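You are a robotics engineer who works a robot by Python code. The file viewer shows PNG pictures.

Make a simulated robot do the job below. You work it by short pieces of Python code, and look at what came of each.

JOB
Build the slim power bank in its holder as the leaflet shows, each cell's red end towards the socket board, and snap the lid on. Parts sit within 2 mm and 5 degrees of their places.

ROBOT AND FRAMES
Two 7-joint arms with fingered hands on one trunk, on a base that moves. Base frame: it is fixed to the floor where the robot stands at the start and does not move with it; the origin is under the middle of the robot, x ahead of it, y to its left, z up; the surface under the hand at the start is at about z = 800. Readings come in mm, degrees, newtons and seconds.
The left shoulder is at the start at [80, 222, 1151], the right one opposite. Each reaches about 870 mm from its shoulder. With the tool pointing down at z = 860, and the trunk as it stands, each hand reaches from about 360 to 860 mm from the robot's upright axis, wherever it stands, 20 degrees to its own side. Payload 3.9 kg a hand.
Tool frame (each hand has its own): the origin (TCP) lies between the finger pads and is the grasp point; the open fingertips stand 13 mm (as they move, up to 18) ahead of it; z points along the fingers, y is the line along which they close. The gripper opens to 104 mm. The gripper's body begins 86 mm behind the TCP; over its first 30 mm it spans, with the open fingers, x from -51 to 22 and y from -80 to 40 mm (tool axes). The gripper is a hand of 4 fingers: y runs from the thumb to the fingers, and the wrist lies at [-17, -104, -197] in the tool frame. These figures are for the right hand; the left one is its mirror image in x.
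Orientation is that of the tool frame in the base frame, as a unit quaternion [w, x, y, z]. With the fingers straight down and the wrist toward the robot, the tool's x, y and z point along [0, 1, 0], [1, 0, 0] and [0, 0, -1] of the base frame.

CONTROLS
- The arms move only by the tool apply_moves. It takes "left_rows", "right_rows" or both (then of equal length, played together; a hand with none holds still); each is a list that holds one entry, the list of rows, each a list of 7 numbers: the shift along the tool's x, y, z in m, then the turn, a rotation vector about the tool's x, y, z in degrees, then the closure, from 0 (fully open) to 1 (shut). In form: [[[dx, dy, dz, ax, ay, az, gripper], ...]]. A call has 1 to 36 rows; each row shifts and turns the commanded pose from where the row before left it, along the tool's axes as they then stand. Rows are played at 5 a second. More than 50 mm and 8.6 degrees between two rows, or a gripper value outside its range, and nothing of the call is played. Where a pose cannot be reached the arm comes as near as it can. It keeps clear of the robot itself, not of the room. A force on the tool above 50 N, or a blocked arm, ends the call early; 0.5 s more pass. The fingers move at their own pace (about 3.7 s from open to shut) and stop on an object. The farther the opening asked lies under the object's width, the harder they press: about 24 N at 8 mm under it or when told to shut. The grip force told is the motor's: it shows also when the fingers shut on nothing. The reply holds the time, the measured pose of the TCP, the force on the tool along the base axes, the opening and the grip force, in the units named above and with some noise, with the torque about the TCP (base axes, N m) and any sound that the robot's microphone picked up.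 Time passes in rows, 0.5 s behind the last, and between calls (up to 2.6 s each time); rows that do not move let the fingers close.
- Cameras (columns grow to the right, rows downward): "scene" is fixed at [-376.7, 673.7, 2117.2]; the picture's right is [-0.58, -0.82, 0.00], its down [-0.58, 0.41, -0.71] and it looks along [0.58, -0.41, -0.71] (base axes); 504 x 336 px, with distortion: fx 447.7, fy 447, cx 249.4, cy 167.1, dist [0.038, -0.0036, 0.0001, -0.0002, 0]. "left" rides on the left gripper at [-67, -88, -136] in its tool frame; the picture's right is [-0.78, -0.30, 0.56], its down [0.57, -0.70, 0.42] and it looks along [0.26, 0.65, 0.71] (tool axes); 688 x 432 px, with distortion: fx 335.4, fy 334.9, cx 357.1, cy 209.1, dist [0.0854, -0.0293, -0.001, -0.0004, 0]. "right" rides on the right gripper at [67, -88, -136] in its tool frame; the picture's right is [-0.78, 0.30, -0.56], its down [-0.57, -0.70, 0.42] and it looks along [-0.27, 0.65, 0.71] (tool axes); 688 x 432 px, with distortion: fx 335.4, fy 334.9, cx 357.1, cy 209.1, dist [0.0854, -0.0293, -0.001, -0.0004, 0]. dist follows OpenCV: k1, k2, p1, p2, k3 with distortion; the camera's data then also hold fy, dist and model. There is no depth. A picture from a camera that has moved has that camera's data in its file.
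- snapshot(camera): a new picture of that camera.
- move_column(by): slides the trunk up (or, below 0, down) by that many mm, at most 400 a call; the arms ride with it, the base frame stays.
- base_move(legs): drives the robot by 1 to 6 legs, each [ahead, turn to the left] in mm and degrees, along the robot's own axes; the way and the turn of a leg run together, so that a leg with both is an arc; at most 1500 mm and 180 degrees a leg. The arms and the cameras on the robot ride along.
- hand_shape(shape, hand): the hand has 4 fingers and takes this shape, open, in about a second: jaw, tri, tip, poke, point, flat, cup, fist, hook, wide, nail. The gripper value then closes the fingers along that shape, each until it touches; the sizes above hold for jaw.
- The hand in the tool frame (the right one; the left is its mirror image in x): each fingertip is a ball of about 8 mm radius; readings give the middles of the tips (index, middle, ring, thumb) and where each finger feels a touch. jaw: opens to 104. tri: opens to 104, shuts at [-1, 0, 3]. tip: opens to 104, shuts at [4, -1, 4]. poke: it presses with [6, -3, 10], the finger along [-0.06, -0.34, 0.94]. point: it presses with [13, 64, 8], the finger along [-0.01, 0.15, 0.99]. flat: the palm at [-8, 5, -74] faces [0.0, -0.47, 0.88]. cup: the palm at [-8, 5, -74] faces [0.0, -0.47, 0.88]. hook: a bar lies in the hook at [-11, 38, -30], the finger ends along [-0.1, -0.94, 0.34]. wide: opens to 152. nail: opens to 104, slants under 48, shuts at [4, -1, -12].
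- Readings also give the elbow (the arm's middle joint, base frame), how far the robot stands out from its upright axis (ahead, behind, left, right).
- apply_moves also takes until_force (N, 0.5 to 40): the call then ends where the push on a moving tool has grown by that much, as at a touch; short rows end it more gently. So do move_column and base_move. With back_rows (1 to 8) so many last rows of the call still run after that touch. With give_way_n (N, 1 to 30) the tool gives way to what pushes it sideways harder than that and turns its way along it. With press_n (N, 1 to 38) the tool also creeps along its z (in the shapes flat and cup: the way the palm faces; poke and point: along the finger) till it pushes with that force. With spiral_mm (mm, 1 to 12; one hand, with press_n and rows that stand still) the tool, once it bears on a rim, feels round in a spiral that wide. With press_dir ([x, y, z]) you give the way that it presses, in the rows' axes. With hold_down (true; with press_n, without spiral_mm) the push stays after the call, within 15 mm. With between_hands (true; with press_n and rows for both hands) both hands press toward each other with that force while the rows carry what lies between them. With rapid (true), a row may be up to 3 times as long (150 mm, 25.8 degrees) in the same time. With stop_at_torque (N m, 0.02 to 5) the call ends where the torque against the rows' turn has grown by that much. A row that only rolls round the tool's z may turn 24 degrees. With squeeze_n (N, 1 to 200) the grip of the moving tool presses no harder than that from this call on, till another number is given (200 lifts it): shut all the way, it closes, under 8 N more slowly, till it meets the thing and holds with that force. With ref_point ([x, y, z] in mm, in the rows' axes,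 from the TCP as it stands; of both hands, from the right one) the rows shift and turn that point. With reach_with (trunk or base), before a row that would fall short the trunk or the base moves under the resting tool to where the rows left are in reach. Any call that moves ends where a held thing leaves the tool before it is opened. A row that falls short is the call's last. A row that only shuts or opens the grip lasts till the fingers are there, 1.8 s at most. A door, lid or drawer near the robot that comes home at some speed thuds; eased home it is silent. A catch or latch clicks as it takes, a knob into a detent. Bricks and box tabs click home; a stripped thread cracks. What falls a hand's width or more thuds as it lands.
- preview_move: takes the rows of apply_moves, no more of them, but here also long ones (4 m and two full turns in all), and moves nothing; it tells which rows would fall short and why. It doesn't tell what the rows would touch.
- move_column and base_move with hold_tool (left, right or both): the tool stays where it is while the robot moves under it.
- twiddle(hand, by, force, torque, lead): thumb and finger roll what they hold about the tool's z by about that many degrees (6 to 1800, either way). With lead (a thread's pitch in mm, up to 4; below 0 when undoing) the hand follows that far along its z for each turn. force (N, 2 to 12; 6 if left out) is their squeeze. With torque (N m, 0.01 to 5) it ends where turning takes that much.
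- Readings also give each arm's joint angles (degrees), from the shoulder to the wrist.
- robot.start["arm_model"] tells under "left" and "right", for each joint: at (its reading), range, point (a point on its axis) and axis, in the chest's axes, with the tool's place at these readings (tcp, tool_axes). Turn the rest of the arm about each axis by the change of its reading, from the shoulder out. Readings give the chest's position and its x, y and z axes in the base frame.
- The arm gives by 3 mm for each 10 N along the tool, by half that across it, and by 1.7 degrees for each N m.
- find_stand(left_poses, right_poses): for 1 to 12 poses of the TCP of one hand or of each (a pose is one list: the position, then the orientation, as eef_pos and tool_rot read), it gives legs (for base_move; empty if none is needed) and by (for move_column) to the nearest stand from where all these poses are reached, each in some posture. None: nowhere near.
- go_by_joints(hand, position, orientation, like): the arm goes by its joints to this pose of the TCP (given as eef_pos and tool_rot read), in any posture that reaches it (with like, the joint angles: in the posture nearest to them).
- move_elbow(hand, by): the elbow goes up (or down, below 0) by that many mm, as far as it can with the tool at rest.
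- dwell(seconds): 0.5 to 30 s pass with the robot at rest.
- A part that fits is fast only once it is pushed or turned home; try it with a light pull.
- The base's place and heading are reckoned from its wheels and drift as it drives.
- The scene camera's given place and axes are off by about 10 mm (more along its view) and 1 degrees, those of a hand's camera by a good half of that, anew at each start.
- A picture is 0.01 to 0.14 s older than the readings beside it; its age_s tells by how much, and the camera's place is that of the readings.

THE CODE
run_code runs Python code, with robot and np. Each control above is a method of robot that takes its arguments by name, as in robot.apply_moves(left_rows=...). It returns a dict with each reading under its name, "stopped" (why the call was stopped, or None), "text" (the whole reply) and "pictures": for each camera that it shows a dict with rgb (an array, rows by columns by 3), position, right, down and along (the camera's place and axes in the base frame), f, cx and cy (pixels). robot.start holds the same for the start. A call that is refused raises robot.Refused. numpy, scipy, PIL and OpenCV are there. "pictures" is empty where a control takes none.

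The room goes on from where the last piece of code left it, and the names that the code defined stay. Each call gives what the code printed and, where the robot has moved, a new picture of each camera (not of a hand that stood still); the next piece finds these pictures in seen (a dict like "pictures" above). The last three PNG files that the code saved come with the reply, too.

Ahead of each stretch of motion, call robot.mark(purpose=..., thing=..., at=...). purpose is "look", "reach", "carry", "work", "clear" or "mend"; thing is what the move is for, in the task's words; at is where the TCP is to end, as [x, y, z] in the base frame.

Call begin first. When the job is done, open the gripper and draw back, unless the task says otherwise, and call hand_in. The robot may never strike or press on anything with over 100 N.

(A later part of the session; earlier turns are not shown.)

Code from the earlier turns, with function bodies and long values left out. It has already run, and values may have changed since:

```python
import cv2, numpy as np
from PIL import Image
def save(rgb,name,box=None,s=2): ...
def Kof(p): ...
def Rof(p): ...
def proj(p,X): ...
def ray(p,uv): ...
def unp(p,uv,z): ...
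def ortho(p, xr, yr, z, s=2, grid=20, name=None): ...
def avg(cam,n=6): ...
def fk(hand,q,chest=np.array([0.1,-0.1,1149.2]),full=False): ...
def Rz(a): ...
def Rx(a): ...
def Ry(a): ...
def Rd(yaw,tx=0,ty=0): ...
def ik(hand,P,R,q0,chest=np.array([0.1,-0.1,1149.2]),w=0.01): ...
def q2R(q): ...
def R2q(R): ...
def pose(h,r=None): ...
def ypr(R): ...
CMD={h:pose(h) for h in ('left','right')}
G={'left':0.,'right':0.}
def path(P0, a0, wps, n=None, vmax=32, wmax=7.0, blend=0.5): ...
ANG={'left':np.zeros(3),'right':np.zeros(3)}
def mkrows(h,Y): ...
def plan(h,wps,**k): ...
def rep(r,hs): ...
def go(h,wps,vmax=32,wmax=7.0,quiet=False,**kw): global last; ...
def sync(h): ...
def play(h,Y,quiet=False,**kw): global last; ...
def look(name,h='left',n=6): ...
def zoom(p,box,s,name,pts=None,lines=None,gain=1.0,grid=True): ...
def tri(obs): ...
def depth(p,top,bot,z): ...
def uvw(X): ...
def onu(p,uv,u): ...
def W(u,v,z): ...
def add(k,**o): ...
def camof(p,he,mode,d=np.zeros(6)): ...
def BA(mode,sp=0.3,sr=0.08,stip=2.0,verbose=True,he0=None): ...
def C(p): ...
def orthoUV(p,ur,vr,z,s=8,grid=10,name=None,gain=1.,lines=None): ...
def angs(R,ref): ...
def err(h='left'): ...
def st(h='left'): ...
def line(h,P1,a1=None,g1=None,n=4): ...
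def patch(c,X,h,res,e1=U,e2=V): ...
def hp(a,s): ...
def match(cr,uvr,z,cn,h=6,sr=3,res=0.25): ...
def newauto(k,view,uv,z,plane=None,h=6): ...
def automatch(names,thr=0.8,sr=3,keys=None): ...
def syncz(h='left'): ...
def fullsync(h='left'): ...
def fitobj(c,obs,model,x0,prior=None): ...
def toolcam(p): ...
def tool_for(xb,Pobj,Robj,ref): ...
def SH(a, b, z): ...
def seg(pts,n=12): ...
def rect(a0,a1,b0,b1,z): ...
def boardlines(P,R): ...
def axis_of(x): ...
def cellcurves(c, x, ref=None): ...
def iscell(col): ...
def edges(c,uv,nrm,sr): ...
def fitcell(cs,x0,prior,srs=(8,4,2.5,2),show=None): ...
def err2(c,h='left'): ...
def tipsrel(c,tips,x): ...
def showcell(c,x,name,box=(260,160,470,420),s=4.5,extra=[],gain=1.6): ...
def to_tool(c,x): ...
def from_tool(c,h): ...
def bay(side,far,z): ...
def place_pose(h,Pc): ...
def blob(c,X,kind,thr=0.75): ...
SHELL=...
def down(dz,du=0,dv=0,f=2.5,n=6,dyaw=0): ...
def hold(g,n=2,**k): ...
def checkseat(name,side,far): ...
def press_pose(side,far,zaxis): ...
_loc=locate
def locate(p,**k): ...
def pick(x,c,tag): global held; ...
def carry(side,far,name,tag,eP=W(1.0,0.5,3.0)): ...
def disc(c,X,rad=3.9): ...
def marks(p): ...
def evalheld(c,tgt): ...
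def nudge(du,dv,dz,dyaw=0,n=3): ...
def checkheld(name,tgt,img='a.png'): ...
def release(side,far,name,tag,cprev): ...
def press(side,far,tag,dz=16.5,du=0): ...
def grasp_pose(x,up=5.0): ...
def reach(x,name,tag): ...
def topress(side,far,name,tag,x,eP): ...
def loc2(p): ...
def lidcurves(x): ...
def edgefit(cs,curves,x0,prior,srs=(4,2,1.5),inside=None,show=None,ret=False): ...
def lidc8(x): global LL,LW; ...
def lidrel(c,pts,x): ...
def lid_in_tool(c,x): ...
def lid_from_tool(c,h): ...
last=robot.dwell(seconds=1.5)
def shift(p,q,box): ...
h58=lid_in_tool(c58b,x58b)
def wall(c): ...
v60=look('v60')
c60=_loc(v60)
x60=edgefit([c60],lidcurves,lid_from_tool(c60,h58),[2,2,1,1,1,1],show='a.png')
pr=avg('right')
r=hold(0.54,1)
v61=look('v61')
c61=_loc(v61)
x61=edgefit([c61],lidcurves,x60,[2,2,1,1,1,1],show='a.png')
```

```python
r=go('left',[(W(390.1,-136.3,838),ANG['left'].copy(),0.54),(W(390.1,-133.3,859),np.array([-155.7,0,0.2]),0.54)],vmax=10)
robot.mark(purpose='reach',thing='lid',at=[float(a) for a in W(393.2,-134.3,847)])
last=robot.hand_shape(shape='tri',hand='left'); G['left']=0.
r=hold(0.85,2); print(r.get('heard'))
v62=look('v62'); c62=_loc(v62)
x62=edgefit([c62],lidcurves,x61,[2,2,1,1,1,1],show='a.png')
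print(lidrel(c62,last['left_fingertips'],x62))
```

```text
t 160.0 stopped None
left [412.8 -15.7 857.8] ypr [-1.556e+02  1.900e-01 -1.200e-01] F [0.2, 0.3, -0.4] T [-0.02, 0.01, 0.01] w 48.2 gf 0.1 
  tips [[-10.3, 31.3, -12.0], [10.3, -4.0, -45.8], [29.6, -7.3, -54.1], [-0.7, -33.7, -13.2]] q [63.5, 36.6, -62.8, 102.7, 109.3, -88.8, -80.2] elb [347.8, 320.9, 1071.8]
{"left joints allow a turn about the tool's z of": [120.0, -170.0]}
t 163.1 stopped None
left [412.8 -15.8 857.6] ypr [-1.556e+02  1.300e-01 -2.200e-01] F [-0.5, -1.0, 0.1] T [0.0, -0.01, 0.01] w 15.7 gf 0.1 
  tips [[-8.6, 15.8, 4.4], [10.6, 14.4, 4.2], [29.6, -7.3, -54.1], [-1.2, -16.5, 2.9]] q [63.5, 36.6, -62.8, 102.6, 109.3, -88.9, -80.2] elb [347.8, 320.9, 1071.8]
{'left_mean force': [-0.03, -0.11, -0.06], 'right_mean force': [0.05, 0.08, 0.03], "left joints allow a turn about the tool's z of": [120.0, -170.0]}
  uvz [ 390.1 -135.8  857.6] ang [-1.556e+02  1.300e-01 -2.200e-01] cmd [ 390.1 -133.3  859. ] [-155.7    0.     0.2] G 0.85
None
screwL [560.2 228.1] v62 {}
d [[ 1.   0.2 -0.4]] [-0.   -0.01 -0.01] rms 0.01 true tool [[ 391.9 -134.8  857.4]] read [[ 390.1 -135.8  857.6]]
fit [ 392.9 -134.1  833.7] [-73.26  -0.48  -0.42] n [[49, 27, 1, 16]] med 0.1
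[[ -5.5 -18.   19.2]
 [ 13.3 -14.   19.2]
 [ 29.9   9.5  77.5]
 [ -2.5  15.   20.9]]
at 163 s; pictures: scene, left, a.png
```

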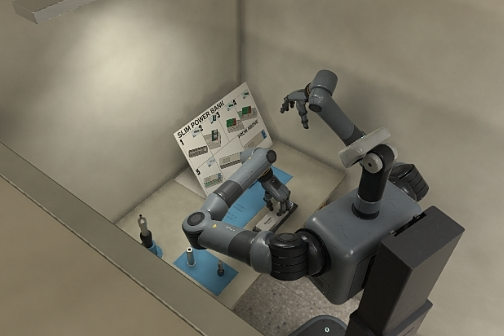

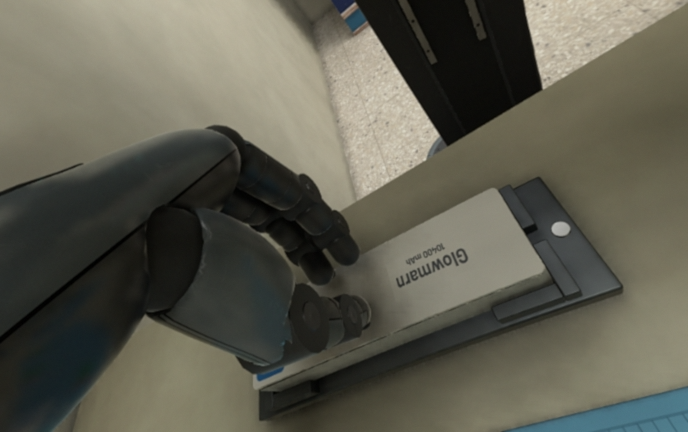

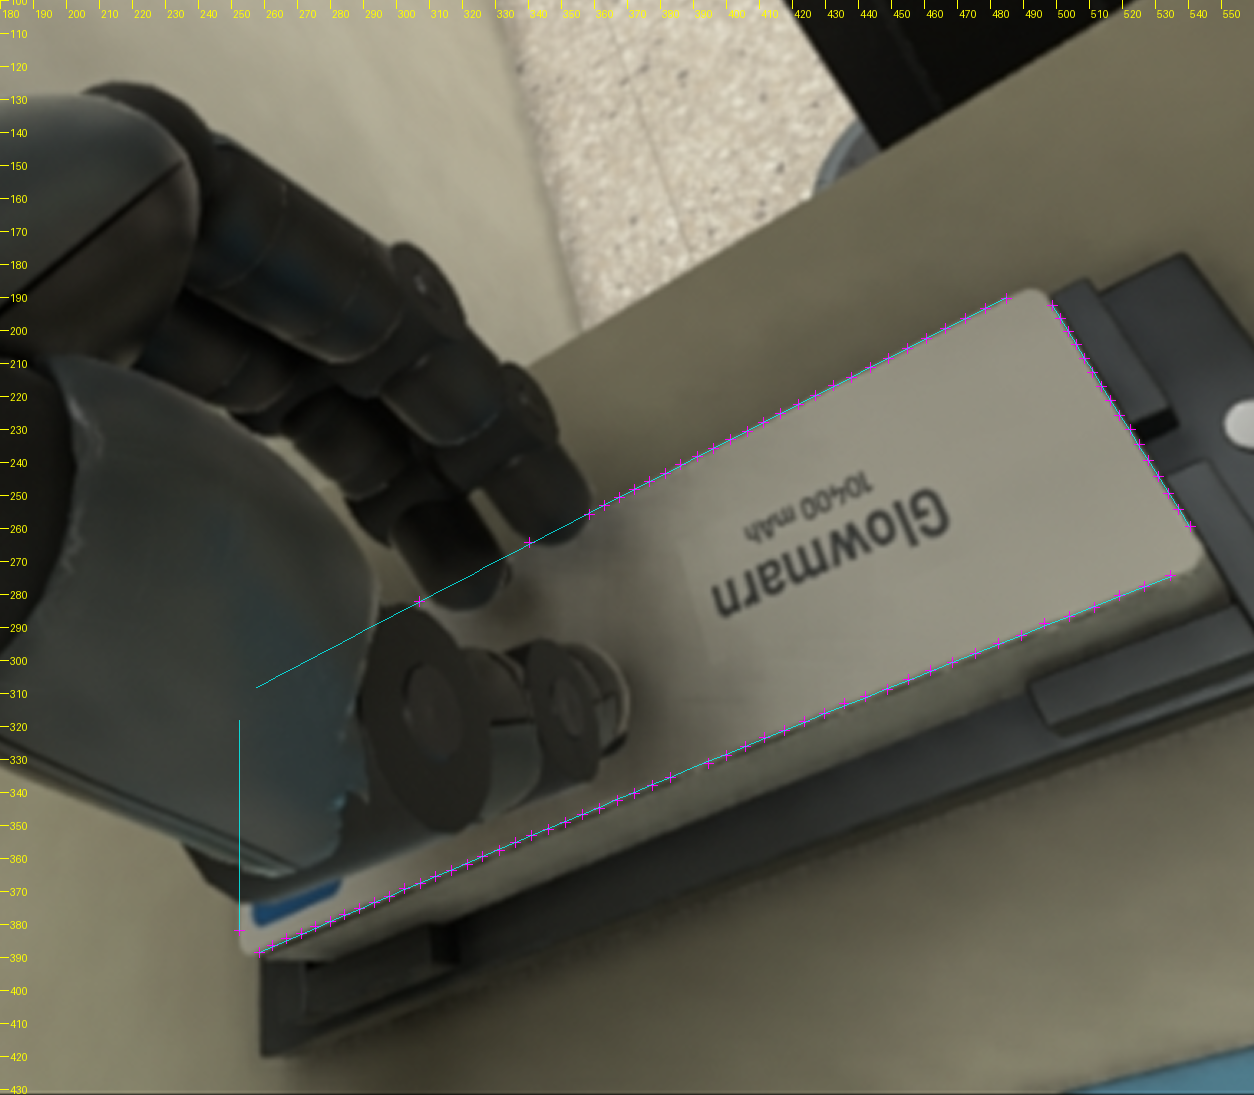

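```python
robot.mark(purpose='work',thing='lid',at=[float(a) for a in W(395,-134.3,843)])
Pa=CMD['left'][0].copy(); za=pose('left')[0][2]
Y1=line('left',Pa+W(3.5,0,-8),g1=0.89,n=3)
Y2=np.array([Y1[-1]+np.r_[0,0,-1.2*(i+1),0,0,0,0] for i in range(16)])
r=play('left',np.r_[Y1,Y2],until_force=24); st(); print(r.get('heard')); print(r['text'])
v63=look('v63'); c63=_loc(v63)
x63=edgefit([c63],lidcurves,x62,[2,2,1,1,1,1],show='a.png')
print(lidrel(c63,last['left_fingertips'],x63))
```

```text
t 167.2 stopped stopped in row 18 (left hand): the force on the tool changed by as much as was asked; the commanded pose now lies on the row's line, as far along as the tool got
left [416.9 -13.1 845.1] ypr [-1.556e+02  1.300e-01 -2.200e-01] F [0.5, -0.6, -0.2] T [0.01, -0.01, -0.02] w 10.4 gf 6.0 
  tips [[-8.2, 9.8, 3.9], [10.4, 10.2, 3.2], [30.5, -7.3, -62.2], [0.3, -8.2, 0.3]] q [62.6, 35.8, -63.3, 101.0, 108.1, -88.8, -81.5] elb [346.0, 318.0, 1067.3]
{'left_touch': [None, None, None, [-3.9, -9.2, 11.8]], "left joints allow a turn about the tool's z of": [120.0, -170.0], 'heard': 'snap', 'stopped in row 18 (left hand)': "the force on the tool changed by as much as was asked; the commanded pose now lies on the row's line, as far along as the tool got"}
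  uvz [ 394.9 -134.4  845.1] ang [-1.556e+02  1.300e-01 -2.200e-01] cmd [ 393.6 -133.3  831.8] [-155.7    0.     0.2] G 0.89
snap
t: 167.2
left_eef_pos: [416.9, -13.1, 845.1]
left_tool_rot: [-0.002, 0.841, -0.542, -0.001]
left_wrist_force: [0.5, -0.6, -0.2]
left_ft_torque: [0.01, -0.01, -0.02]
left_width: 10.4
left_gripper_force: 6.0
left_shape: tri
left_fingertips: [[-8.2, 9.8, 3.9], [10.4, 10.2, 3.2], [30.5, -7.3, -62.2], [0.3, -8.2, 0.3]]
left_touch: [-, -, -, [-3.9, -9.2, 11.8]]
left_joint angles: [62.6, 35.8, -63.3, 101.0, 108.1, -88.8, -81.5]
left_elbow: [346.0, 318.0, 1067.3]
right_eef_pos: [568.8, -212.7, 1094.7]
right_tool_rot: [0.001, 0.708, 0.706, 0.0]
right_wrist_force: [0.0, 0.3, -1.0]
right_ft_torque: [0.02, -0.04, 0.0]
right_width: 103.8
right_gripper_force: 0.0
right_shape: jaw
right_fingertips: [[12.0, 58.9, 2.8], [-10.9, 59.6, 4.2], [-34.9, 58.5, -0.7], [0.3, -60.7, 0.8]]
right_joint angles: [44.2, 36.0, -9.4, 119.7, 36.9, -115.3, 37.2]
right_elbow: [296.1, -356.8, 1010.0]
left joints allow a turn about the tool's z of: [120.0, -170.0]
trunk travel left (down, up): [-601.0, 339.0]
robot x, y, heading: [2.4, 1.3, 0.1]
stands out: [645.0, 235.0, 383.0, 432.0]
chest position: [1.1, -0.0, 1147.5]
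chest axes: [[1.0, -0.0003, 0.0003], [0.0003, 1.0, -0.0002], [-0.0003, 0.0002, 1.0]]
heard: snap
stopped in row 18 (left hand): the force on the tool changed by as much as was asked; the commanded pose now lies on the row's line, as far along as the tool got
screwL [551.4 209.9] v63 {}
screwL [551.4 209.9] v63 {}
d [[ 1.4  0.3 -0.6]] [-0.   -0.01 -0.02] rms 0.02 true tool [[ 396.6 -135.   844.9]] read [[ 394.9 -134.4  845.1]]
fit [ 392.7 -134.   832.2] [-73.48  -0.1    0.33] n [[34, 24, 4, 16]] med 0.1
[[-5.8 -6.9  8.9]
 [12.7 -4.7  9.4]
 [30.6 15.6 74.6]
 [ 0.1 12.1 12.4]]
at 167 s; pictures: scene, left, a.png
```

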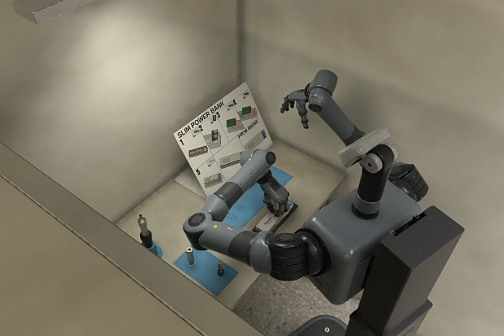

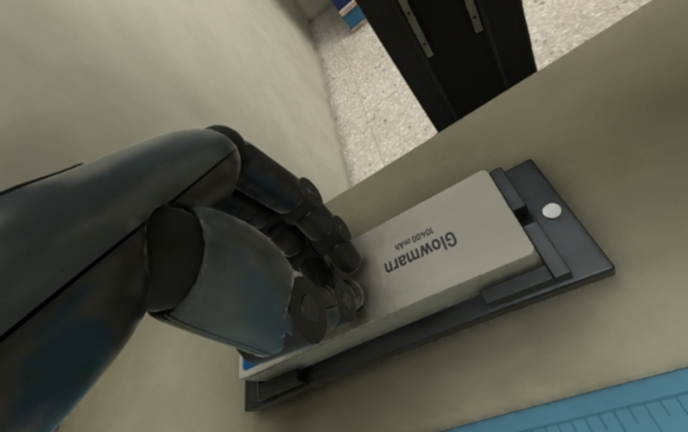

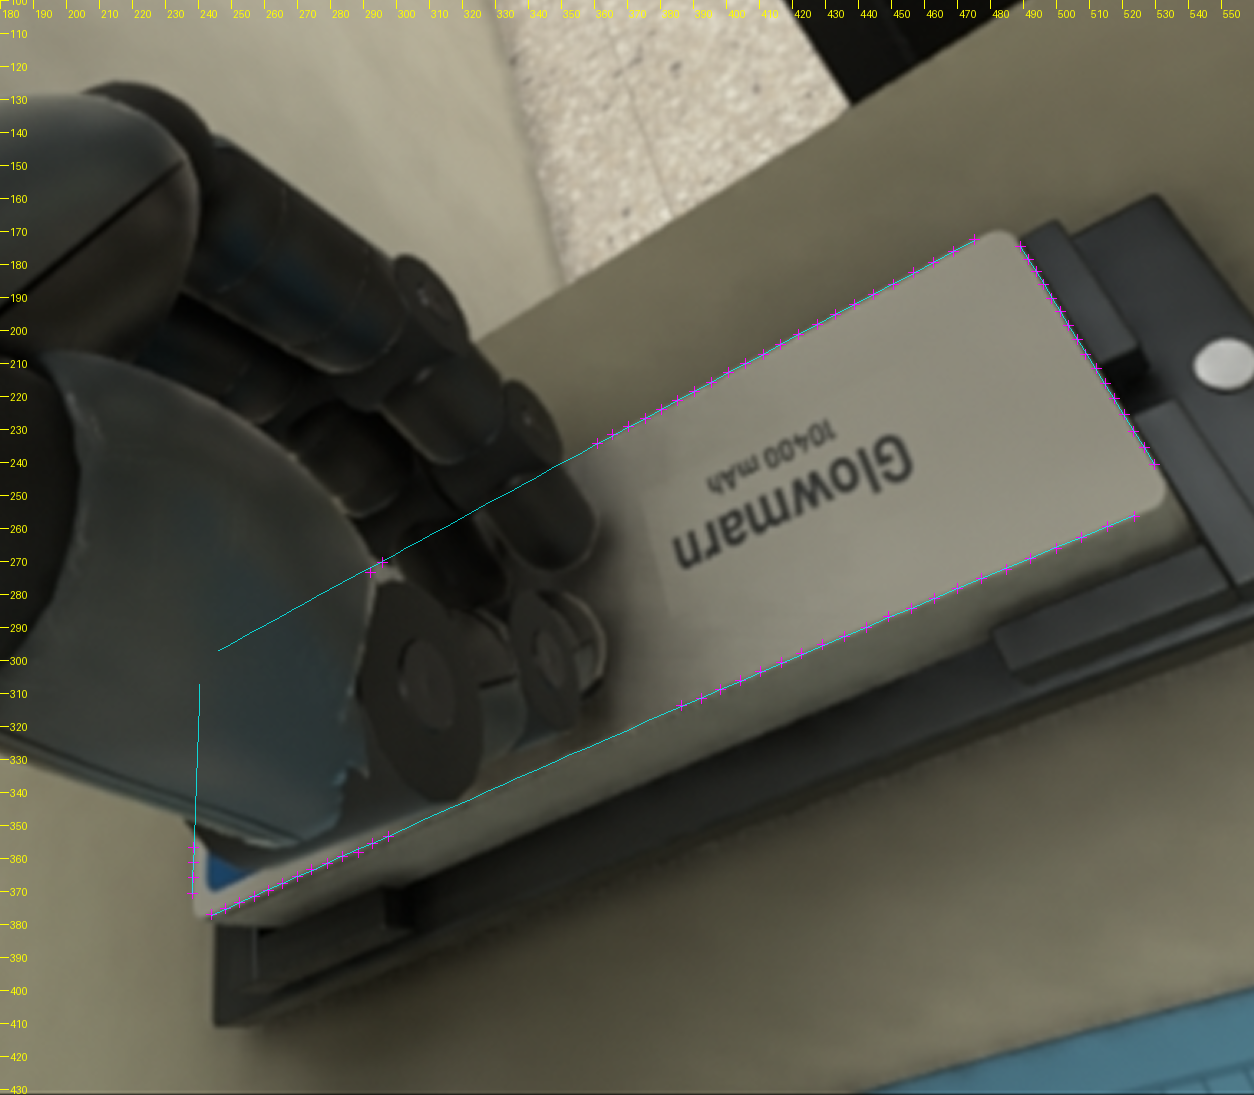

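```python
P=CMD['left'][0].copy(); P[2]=Pa[2]+pose('left')[0][2]-za; CMD['left']=(P,CMD['left'][1]); st()
i1=orthoUV(c62,(400,435),(-230,-40),830,s=8,grid=None,gain=1.8); i2=orthoUV(c63,(400,435),(-230,-40),830,s=8,grid=None,gain=1.8)
o=Image.new('RGB',(i1.width,2*i1.height+10)); o.paste(i1,(0,0)); o.paste(i2,(0,i1.height+10)); o.save('a.png')
zoom(c63,(225,335,325,415),11,'b.png',gain=2)
zoom(c63,(460,210,570,300),10,'c.png',gain=1.6)
```

```text
uvz [ 394.9 -134.4  845.1] ang [-1.556e+02  1.300e-01 -2.200e-01] cmd [ 393.6 -133.3  846.5] [-155.7    0.     0.2] G 0.89
at 167 s; pictures: a.png, b.png, c.png
```

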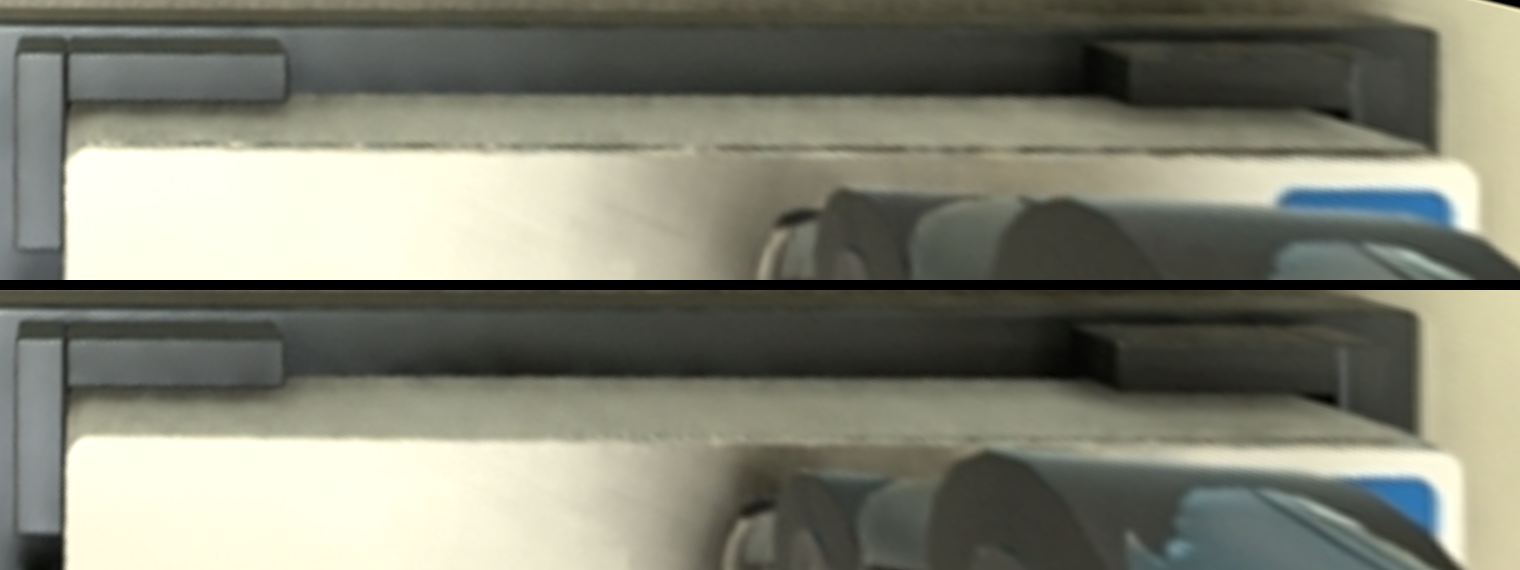

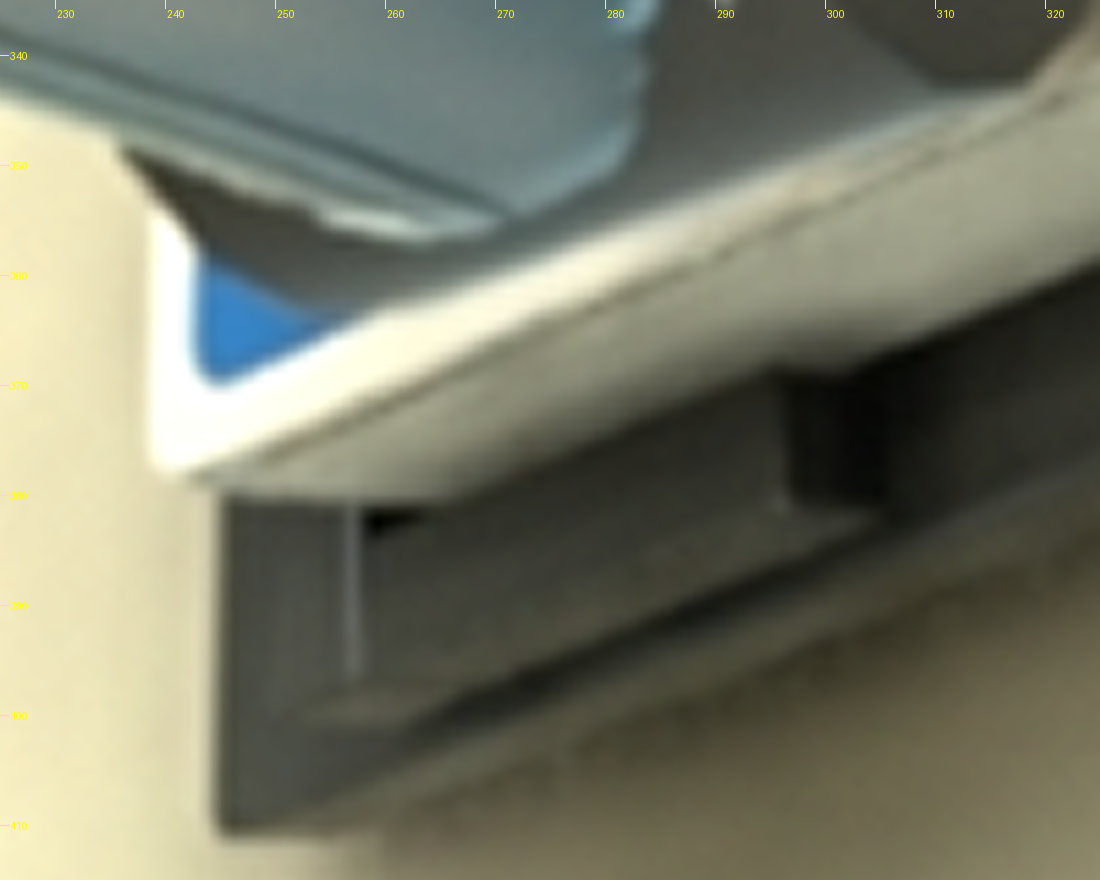

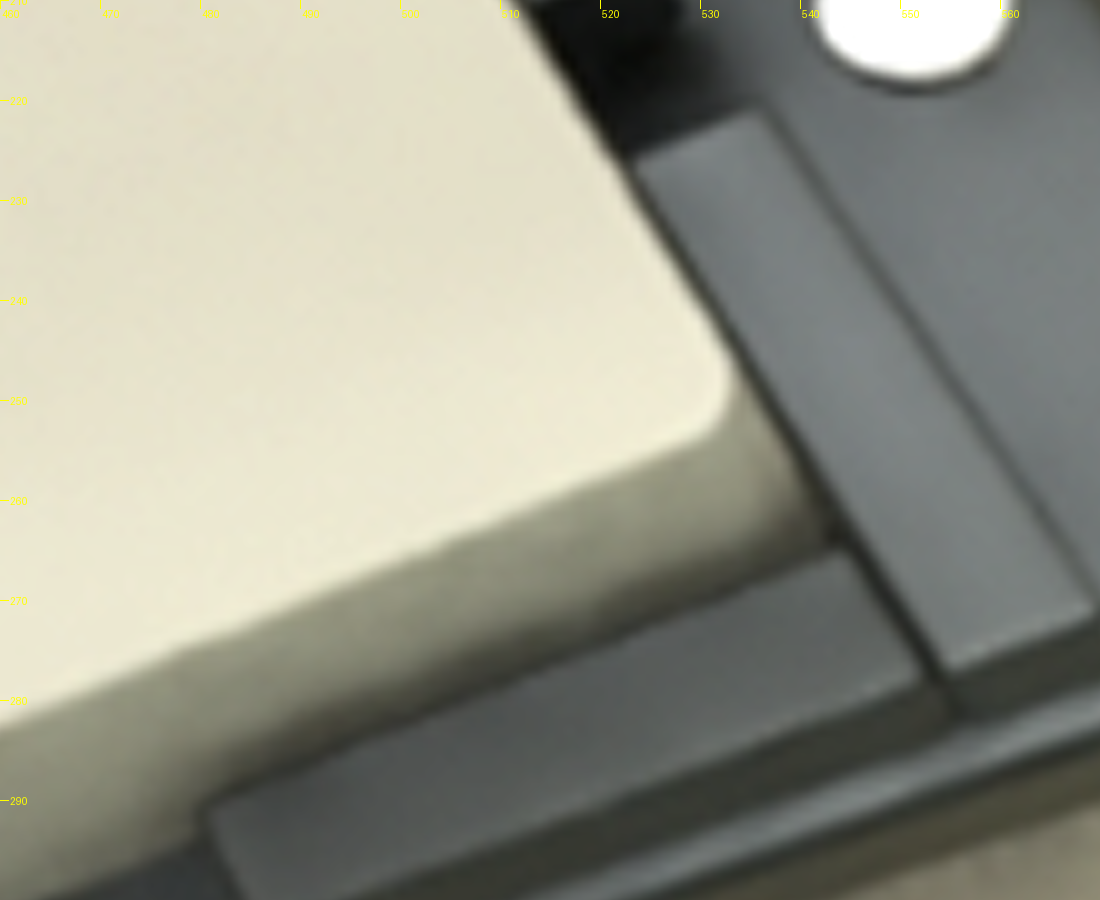

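```python
robot.mark(purpose='work',thing='lid',at=[float(a) for a in W(395,-183,843)])
Pa=CMD['left'][0].copy(); za=pose('left')[0][2]; A=ANG['left'].copy()
Y1=plan('left',[(Pa+W(0,-3,6),A,0.87),(Pa+W(-0.5,-24,9),A,0.87),(Pa+W(-1,-45,7),A,0.87),(Pa+W(-1,-48,3),A,0.87)],vmax=12,wmax=7)
print(uvw(Y1[:,:3]))
Y2=np.array([Y1[-1]+np.r_[0,0,-1.4*(i+1),0,0,0,0] for i in range(13)])
Y=np.r_[Y1,Y2]; Y[:,6]=0.89
print(robot.preview_move(left_rows=[mkrows('left',Y)])['text'])
```

```text
[[ 393.6 -134.8  848.7]
 [ 393.5 -141.1  852.3]
 [ 393.2 -151.4  854.5]
 [ 393.  -162.4  854.8]
 [ 392.7 -172.9  853.5]
 [ 392.6 -179.6  851. ]
 [ 392.6 -181.3  849.5]]
every row is in reach
left fingertips at the last pose, as now bent (base frame): [[418.0, -56.0, 827.0], [426.0, -74.0, 827.0], [449.0, -84.0, 892.0], [438.0, -56.0, 829.0]]
at 167 s; pictures: scene
```

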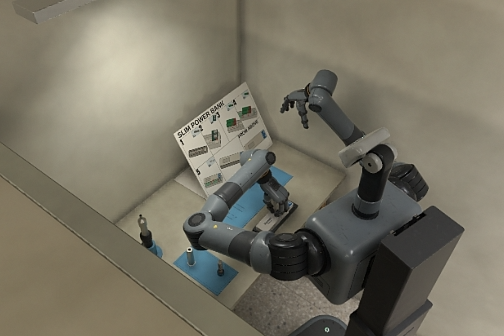

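```python
r=play('left',Y[:len(Y1)],quiet=True)
r=play('left',Y[len(Y1):],until_force=24); print(r.get('heard'))
P=CMD['left'][0].copy(); P[2]=Pa[2]+pose('left')[0][2]-za; CMD['left']=(P,CMD['left'][1]); st()
v64=look('v64'); c64=_loc(v64)
x64=edgefit([c64],lidcurves,x63,[2,2,1,1,1,1])
print(lidrel(c64,last['left_fingertips'],x64))
ims=[orthoUV(c,(400,435),(-230,-40),830,s=8,grid=None,gain=1.8) for c in (c62,c63,c64)]
o=Image.new('RGB',(ims[0].width,3*ims[0].height+20))
for i,im in enumerate(ims): o.paste(im,(0,i*(im.height+10)))
o.save('a.png')
zoom(c64,(280,130,640,400),4,'b.png',gain=1.5)
```

```text
t 171.3 stopped stopped in row 13 (left hand): the force on the tool changed by as much as was asked; the commanded pose now lies on the row's line, as far along as the tool got
left [421.8 -25.5 847. ] ypr [-1.5566e+02  6.1000e-01 -1.2000e-01] F [-0.1, -0.4, 3.0] T [0.01, 0.05, 0.0] w 12.3 gf 0.1 
  tips [[-7.1, 13.5, 4.3], [11.0, 12.9, 4.4], [30.4, -7.2, -54.2], [0.6, -14.6, 3.7]] q [63.4, 33.6, -63.2, 99.0, 107.5, -89.0, -81.2] elb [350.1, 309.3, 1063.9]
{'left_touch': [[-11.9, 14.2, 13.9], None, None, None], "left joints allow a turn about the tool's z of": [120.0, -170.0], 'stopped in row 13 (left hand)': "the force on the tool changed by as much as was asked; the commanded pose now lies on the row's line, as far along as the tool got"}
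None
  uvz [ 395.9 -147.7  847. ] ang [-1.5566e+02  6.1000e-01 -1.2000e-01] cmd [ 392.6 -181.3  848.4] [-155.7    0.     0.2] G 0.89
screwL [578.1 198.8] v64 {}
screwL [578.1 198.9] v64 {}
d [[ 1.4 -0.3 -0.7]] [-0.01 -0.01 -0.02] rms 0.02 true tool [[ 396.3 -146.7  846.2]] read [[ 395.9 -147.7  847. ]]
fit [ 392.6 -134.1  832.1] [-7.36e+01  3.00e-02  6.00e-01] n [[25, 28, 0, 16]] med 0.08
[[  7.4 -10.4   9.8]
 [ 25.2  -7.3   9.6]
 [ 41.9  15.4  68.1]
 [ 11.1  18.5  10.3]]
at 171 s; pictures: scene, left, a.png, b.png
```

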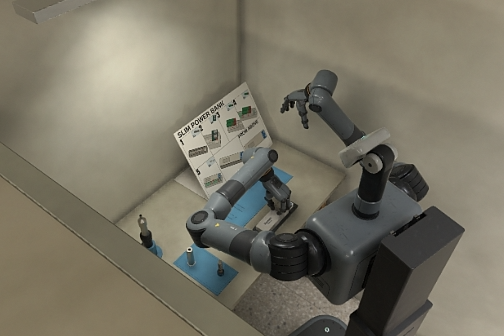

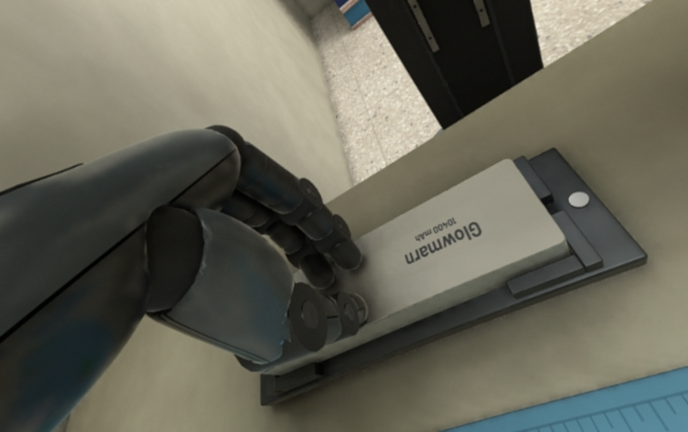

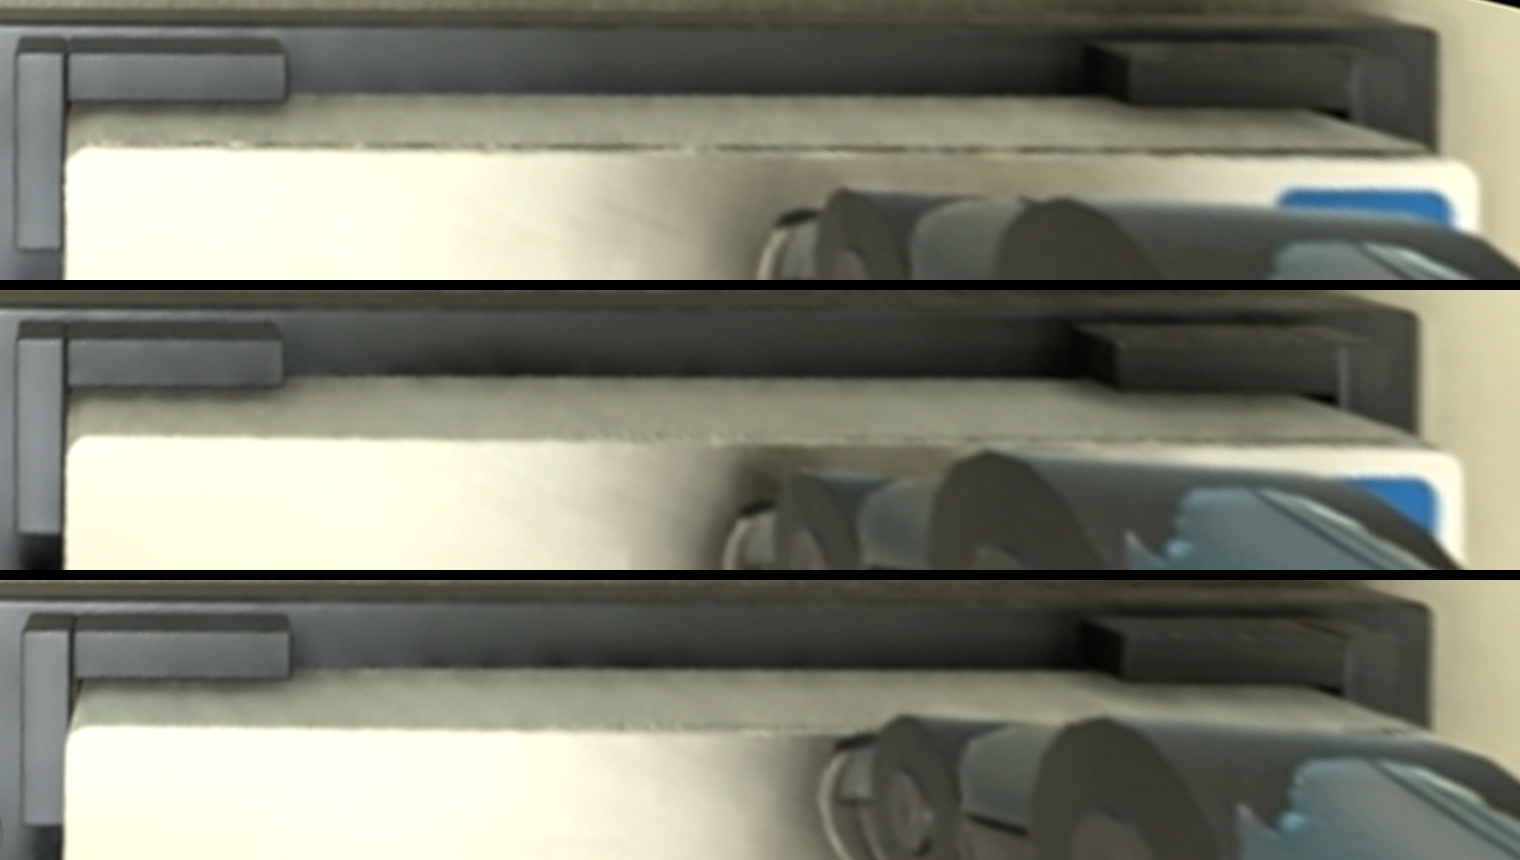

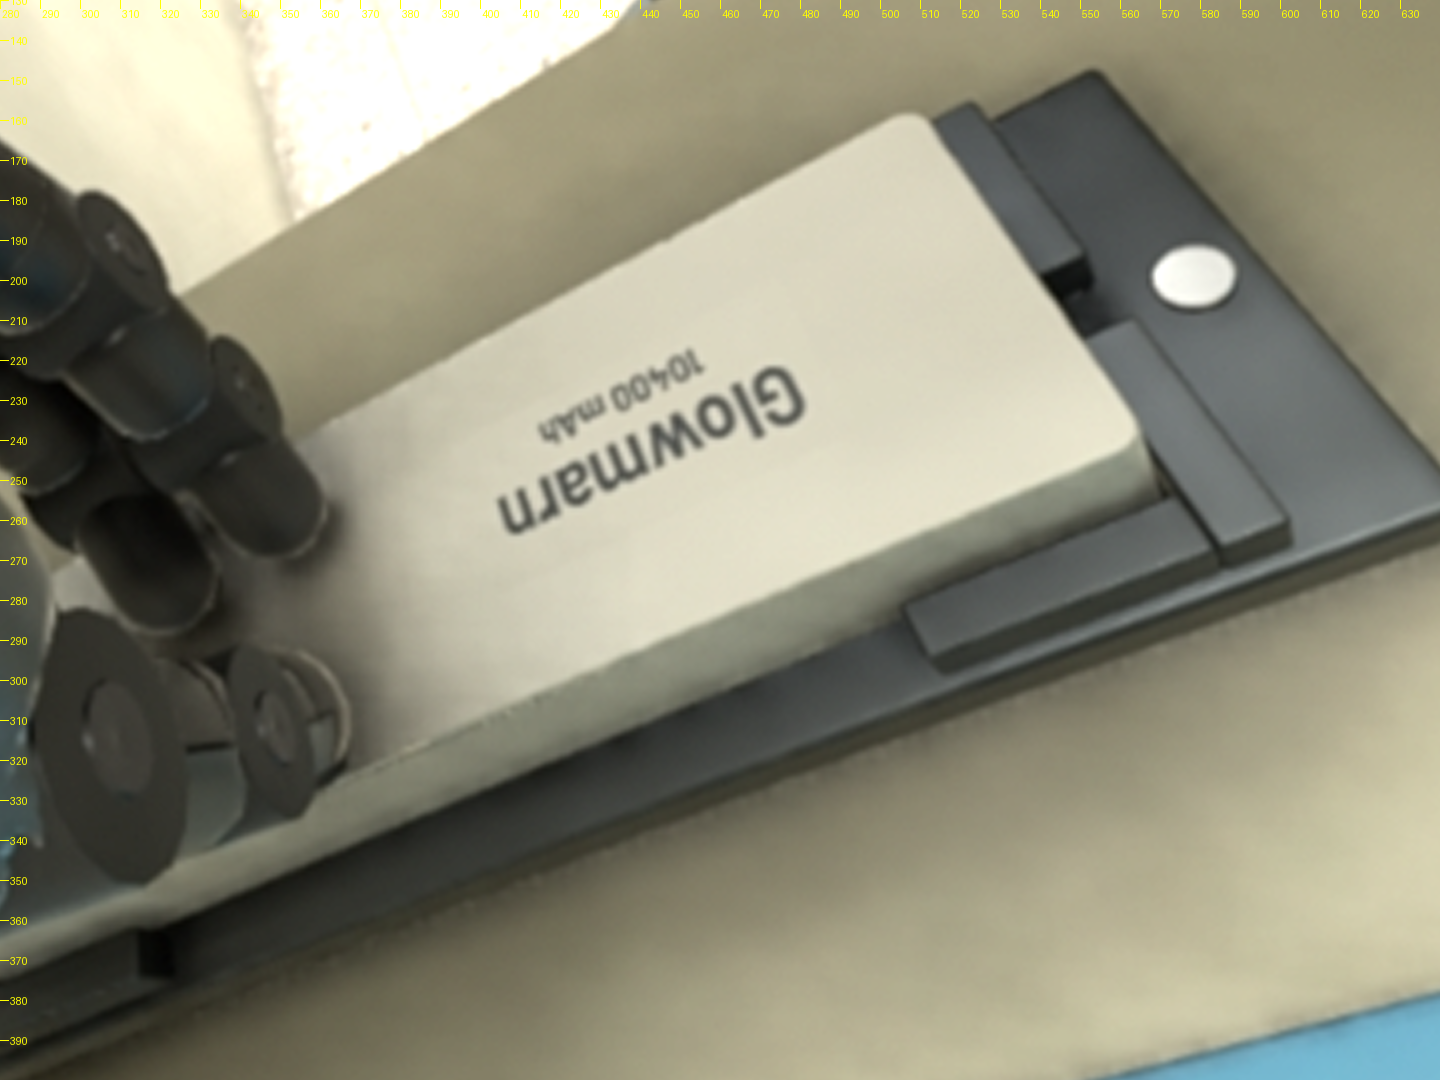

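```python
CMD['left']=(W(393.3,-145.5,848.2),CMD['left'][1])
robot.mark(purpose='work',thing='lid',at=[float(a) for a in W(395,-183,843)])
Pa=CMD['left'][0].copy(); za=pose('left')[0][2]; A=ANG['left'].copy(); g=G['left']
Y1=plan('left',[(Pa+W(0,-2,5),A,g),(Pa+W(-0.5,-18,7),A,g),(Pa+W(-1,-34,5),A,g),(Pa+W(-1,-36,2),A,g)],vmax=12,wmax=7)
Y2=np.array([Y1[-1]+np.r_[0,0,-1.4*(i+1),0,0,0,0] for i in range(13)])
r=play('left',Y1); st()
if not r['stopped']:
    r=play('left',Y2,until_force=24); print(r.get('heard'))
    P=CMD['left'][0].copy(); P[2]=Pa[2]+pose('left')[0][2]-za; CMD['left']=(P,CMD['left'][1]); st()
v65=look('v65'); c65=_loc(v65)
x65=edgefit([c65],lidcurves,x63,[2,2,1,1,1,1])
print(lidrel(c65,last['left_fingertips'],x65))
zoom(c65,(300,80,688,400),3.6,'b.png',gain=1.5)
```

```text
t 172.8 stopped None
left [432.3 -59.1 848.1] ypr [-1.5576e+02  1.0000e-02 -4.1000e-01] F [0.3, 0.2, 0.3] T [0.02, 0.0, -0.02] w 12.2 gf 0.1 
  tips [[-8.1, 14.1, 4.6], [11.0, 12.9, 4.4], [30.4, -7.2, -54.2], [-0.7, -15.3, 3.6]] q [65.7, 27.0, -63.4, 91.7, 107.1, -89.7, -81.4] elb [357.2, 273.2, 1062.9]
{"left joints allow a turn about the tool's z of": [110.0, -170.0]}
  uvz [ 396.1 -182.9  848.1] ang [-1.5576e+02  1.0000e-02 -4.1000e-01] cmd [ 392.3 -181.5  850.2] [-155.7    0.     0.2] G 0.8900000000000002
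t 175.3 stopped stopped in row 10 (left hand): the force on the tool changed by as much as was asked; the commanded pose now lies on the row's line, as far along as the tool got
left [432.8 -60.1 847.5] ypr [-155.6     0.32   -0.34] F [1.6, 0.1, 2.0] T [0.06, -0.02, 0.0] w 9.4 gf 0.1 
  tips [[-8.1, 14.1, 4.6], [11.0, 12.9, 4.4], [30.4, -7.2, -54.2], [1.4, -14.3, 3.7]] q [65.6, 26.7, -63.3, 91.7, 106.5, -89.7, -81.2] elb [356.6, 272.4, 1064.5]
{'left_touch': [None, None, None, [-2.9, -18.3, 13.7]], "left joints allow a turn about the tool's z of": [110.0, -170.0], 'stopped in row 10 (left hand)': "the force on the tool changed by as much as was asked; the commanded pose now lies on the row's line, as far along as the tool got"}
None
  uvz [ 396.3 -184.   847.5] ang [-155.6     0.32   -0.34] cmd [ 392.3 -181.5  848.7] [-155.7    0.     0.2] G 0.8900000000000002
v65 {}
no marks
fit [ 391.6 -135.4  832.5] [-73.61  -0.12  -0.21] n [[37, 37, 0, 16]] med 0.08
[[ 43.4 -10.5  10.3]
 [ 62.1  -6.6  10.4]
 [ 78.9  15.3  69.2]
 [ 48.9  18.9  11.5]]
at 175 s; pictures: scene, left, b.png
```

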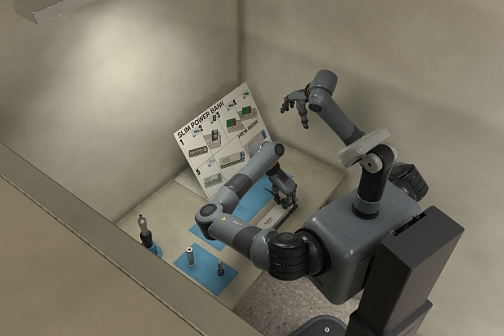

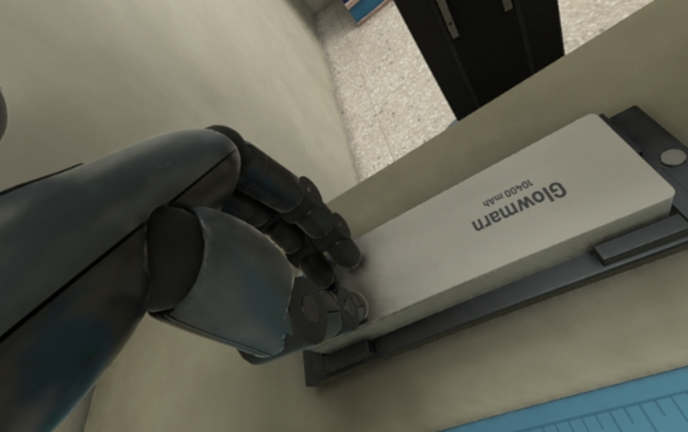

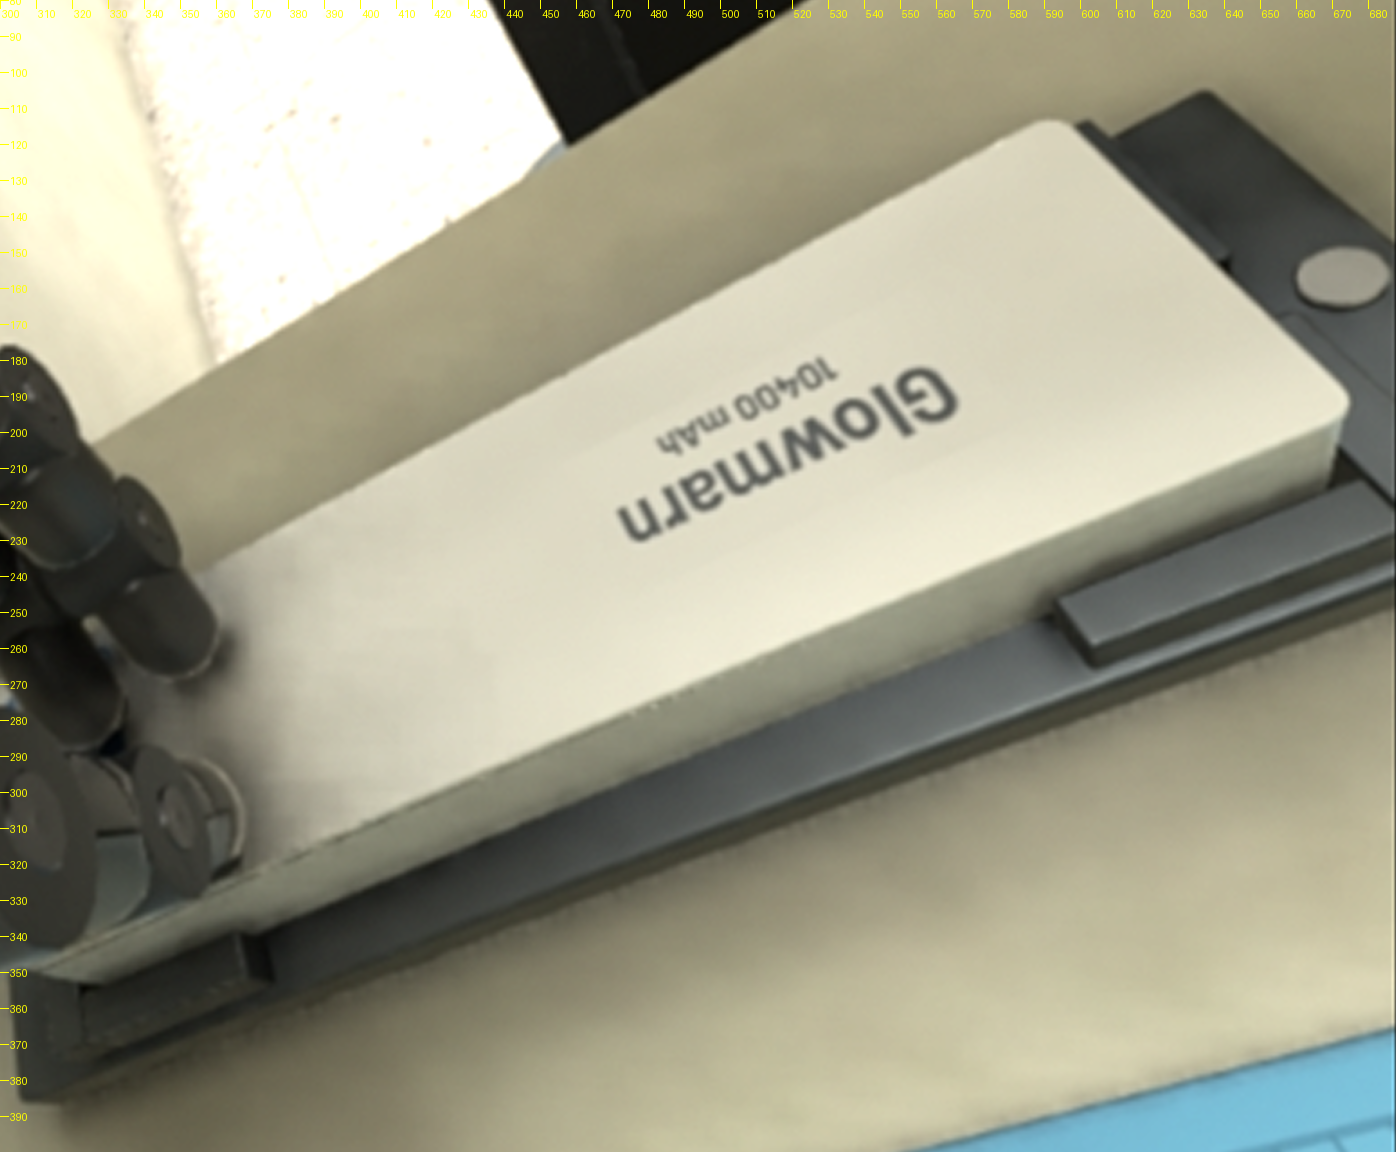

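```python
Pe=W(400,-120,965)
robot.mark(purpose='clear',thing='power bank',at=[float(a) for a in Pe])
Pa=CMD['left'][0].copy(); A=ANG['left'].copy(); g=G['left']
Y=plan('left',[(Pa+W(0,1,16),A,g),(Pa+W(2,20,65),A+[6,0,0],0.45),(Pe,A+[20,0,0],0.0)],vmax=14,wmax=7)
print(len(Y), robot.preview_move(left_rows=[mkrows('left',Y)])['text'])
r=play('left',Y); st(); print(r.get('heard'))
v66=look('v66'); c66=_loc(v66)
x66=edgefit([c66],lidcurves,x63,[2,2,1,1,1,1])
uv=proj(c66,W(393,-134,830))[0]; print(uv)
b=(int(uv[0]-130),max(0,int(uv[1]-90)),int(uv[0]+150),min(432,int(uv[1]+90)))
zoom(c66,b,5,'a.png',gain=1.4)
zoom(avg('scene'),(200,150,330,260),9,'b.png',gain=1.4)
```

```text
18 every row is in reach
left fingertips at the last pose, as now bent (base frame): [[405.0, -3.0, 959.0], [419.0, -16.0, 959.0], [446.0, -16.0, 1017.0], [431.0, 10.0, 960.0]]
t 179.4 stopped None
left [4.221e+02 7.000e-01 9.628e+02] ypr [-1.3569e+02  5.1000e-01  3.0000e-02] F [-0.3, -0.6, 0.5] T [-0.02, 0.01, 0.01] w 100.3 gf 0.1 
  tips [[-12.2, 58.3, 3.7], [11.4, 60.4, 4.6], [30.4, -7.2, -54.2], [-0.1, -60.0, 0.9]] q [65.0, 46.6, -50.8, 112.5, 114.8, -86.2, -58.3] elb [336.0, 365.6, 1107.0]
{"left joints allow a turn about the tool's z of": [140.0, -200.0]}
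  uvz [ 403.9 -122.7  962.8] ang [-1.3569e+02  5.1000e-01  3.0000e-02] cmd [ 400. -120.  965.] [-135.7    0.     0.2] G 0.0
None
screwL [575.1 319.5] v66 {}
screwL [575.2 319.5] v66 {}
d [[ 0.9  2.2 -0.3]] [ 0.04 -0.   -0.01] rms 0.04 true tool [[ 402.7 -121.7  962.5]] read [[ 403.9 -122.7  962.8]]
fit [ 392.6 -134.3  832.3] [-7.356e+01  6.000e-02 -1.100e-01] n [[49, 45, 0, 16]] med 0.1
[423.76184489 314.18324065]
at 179 s; pictures: scene, left, a.png, b.png
```

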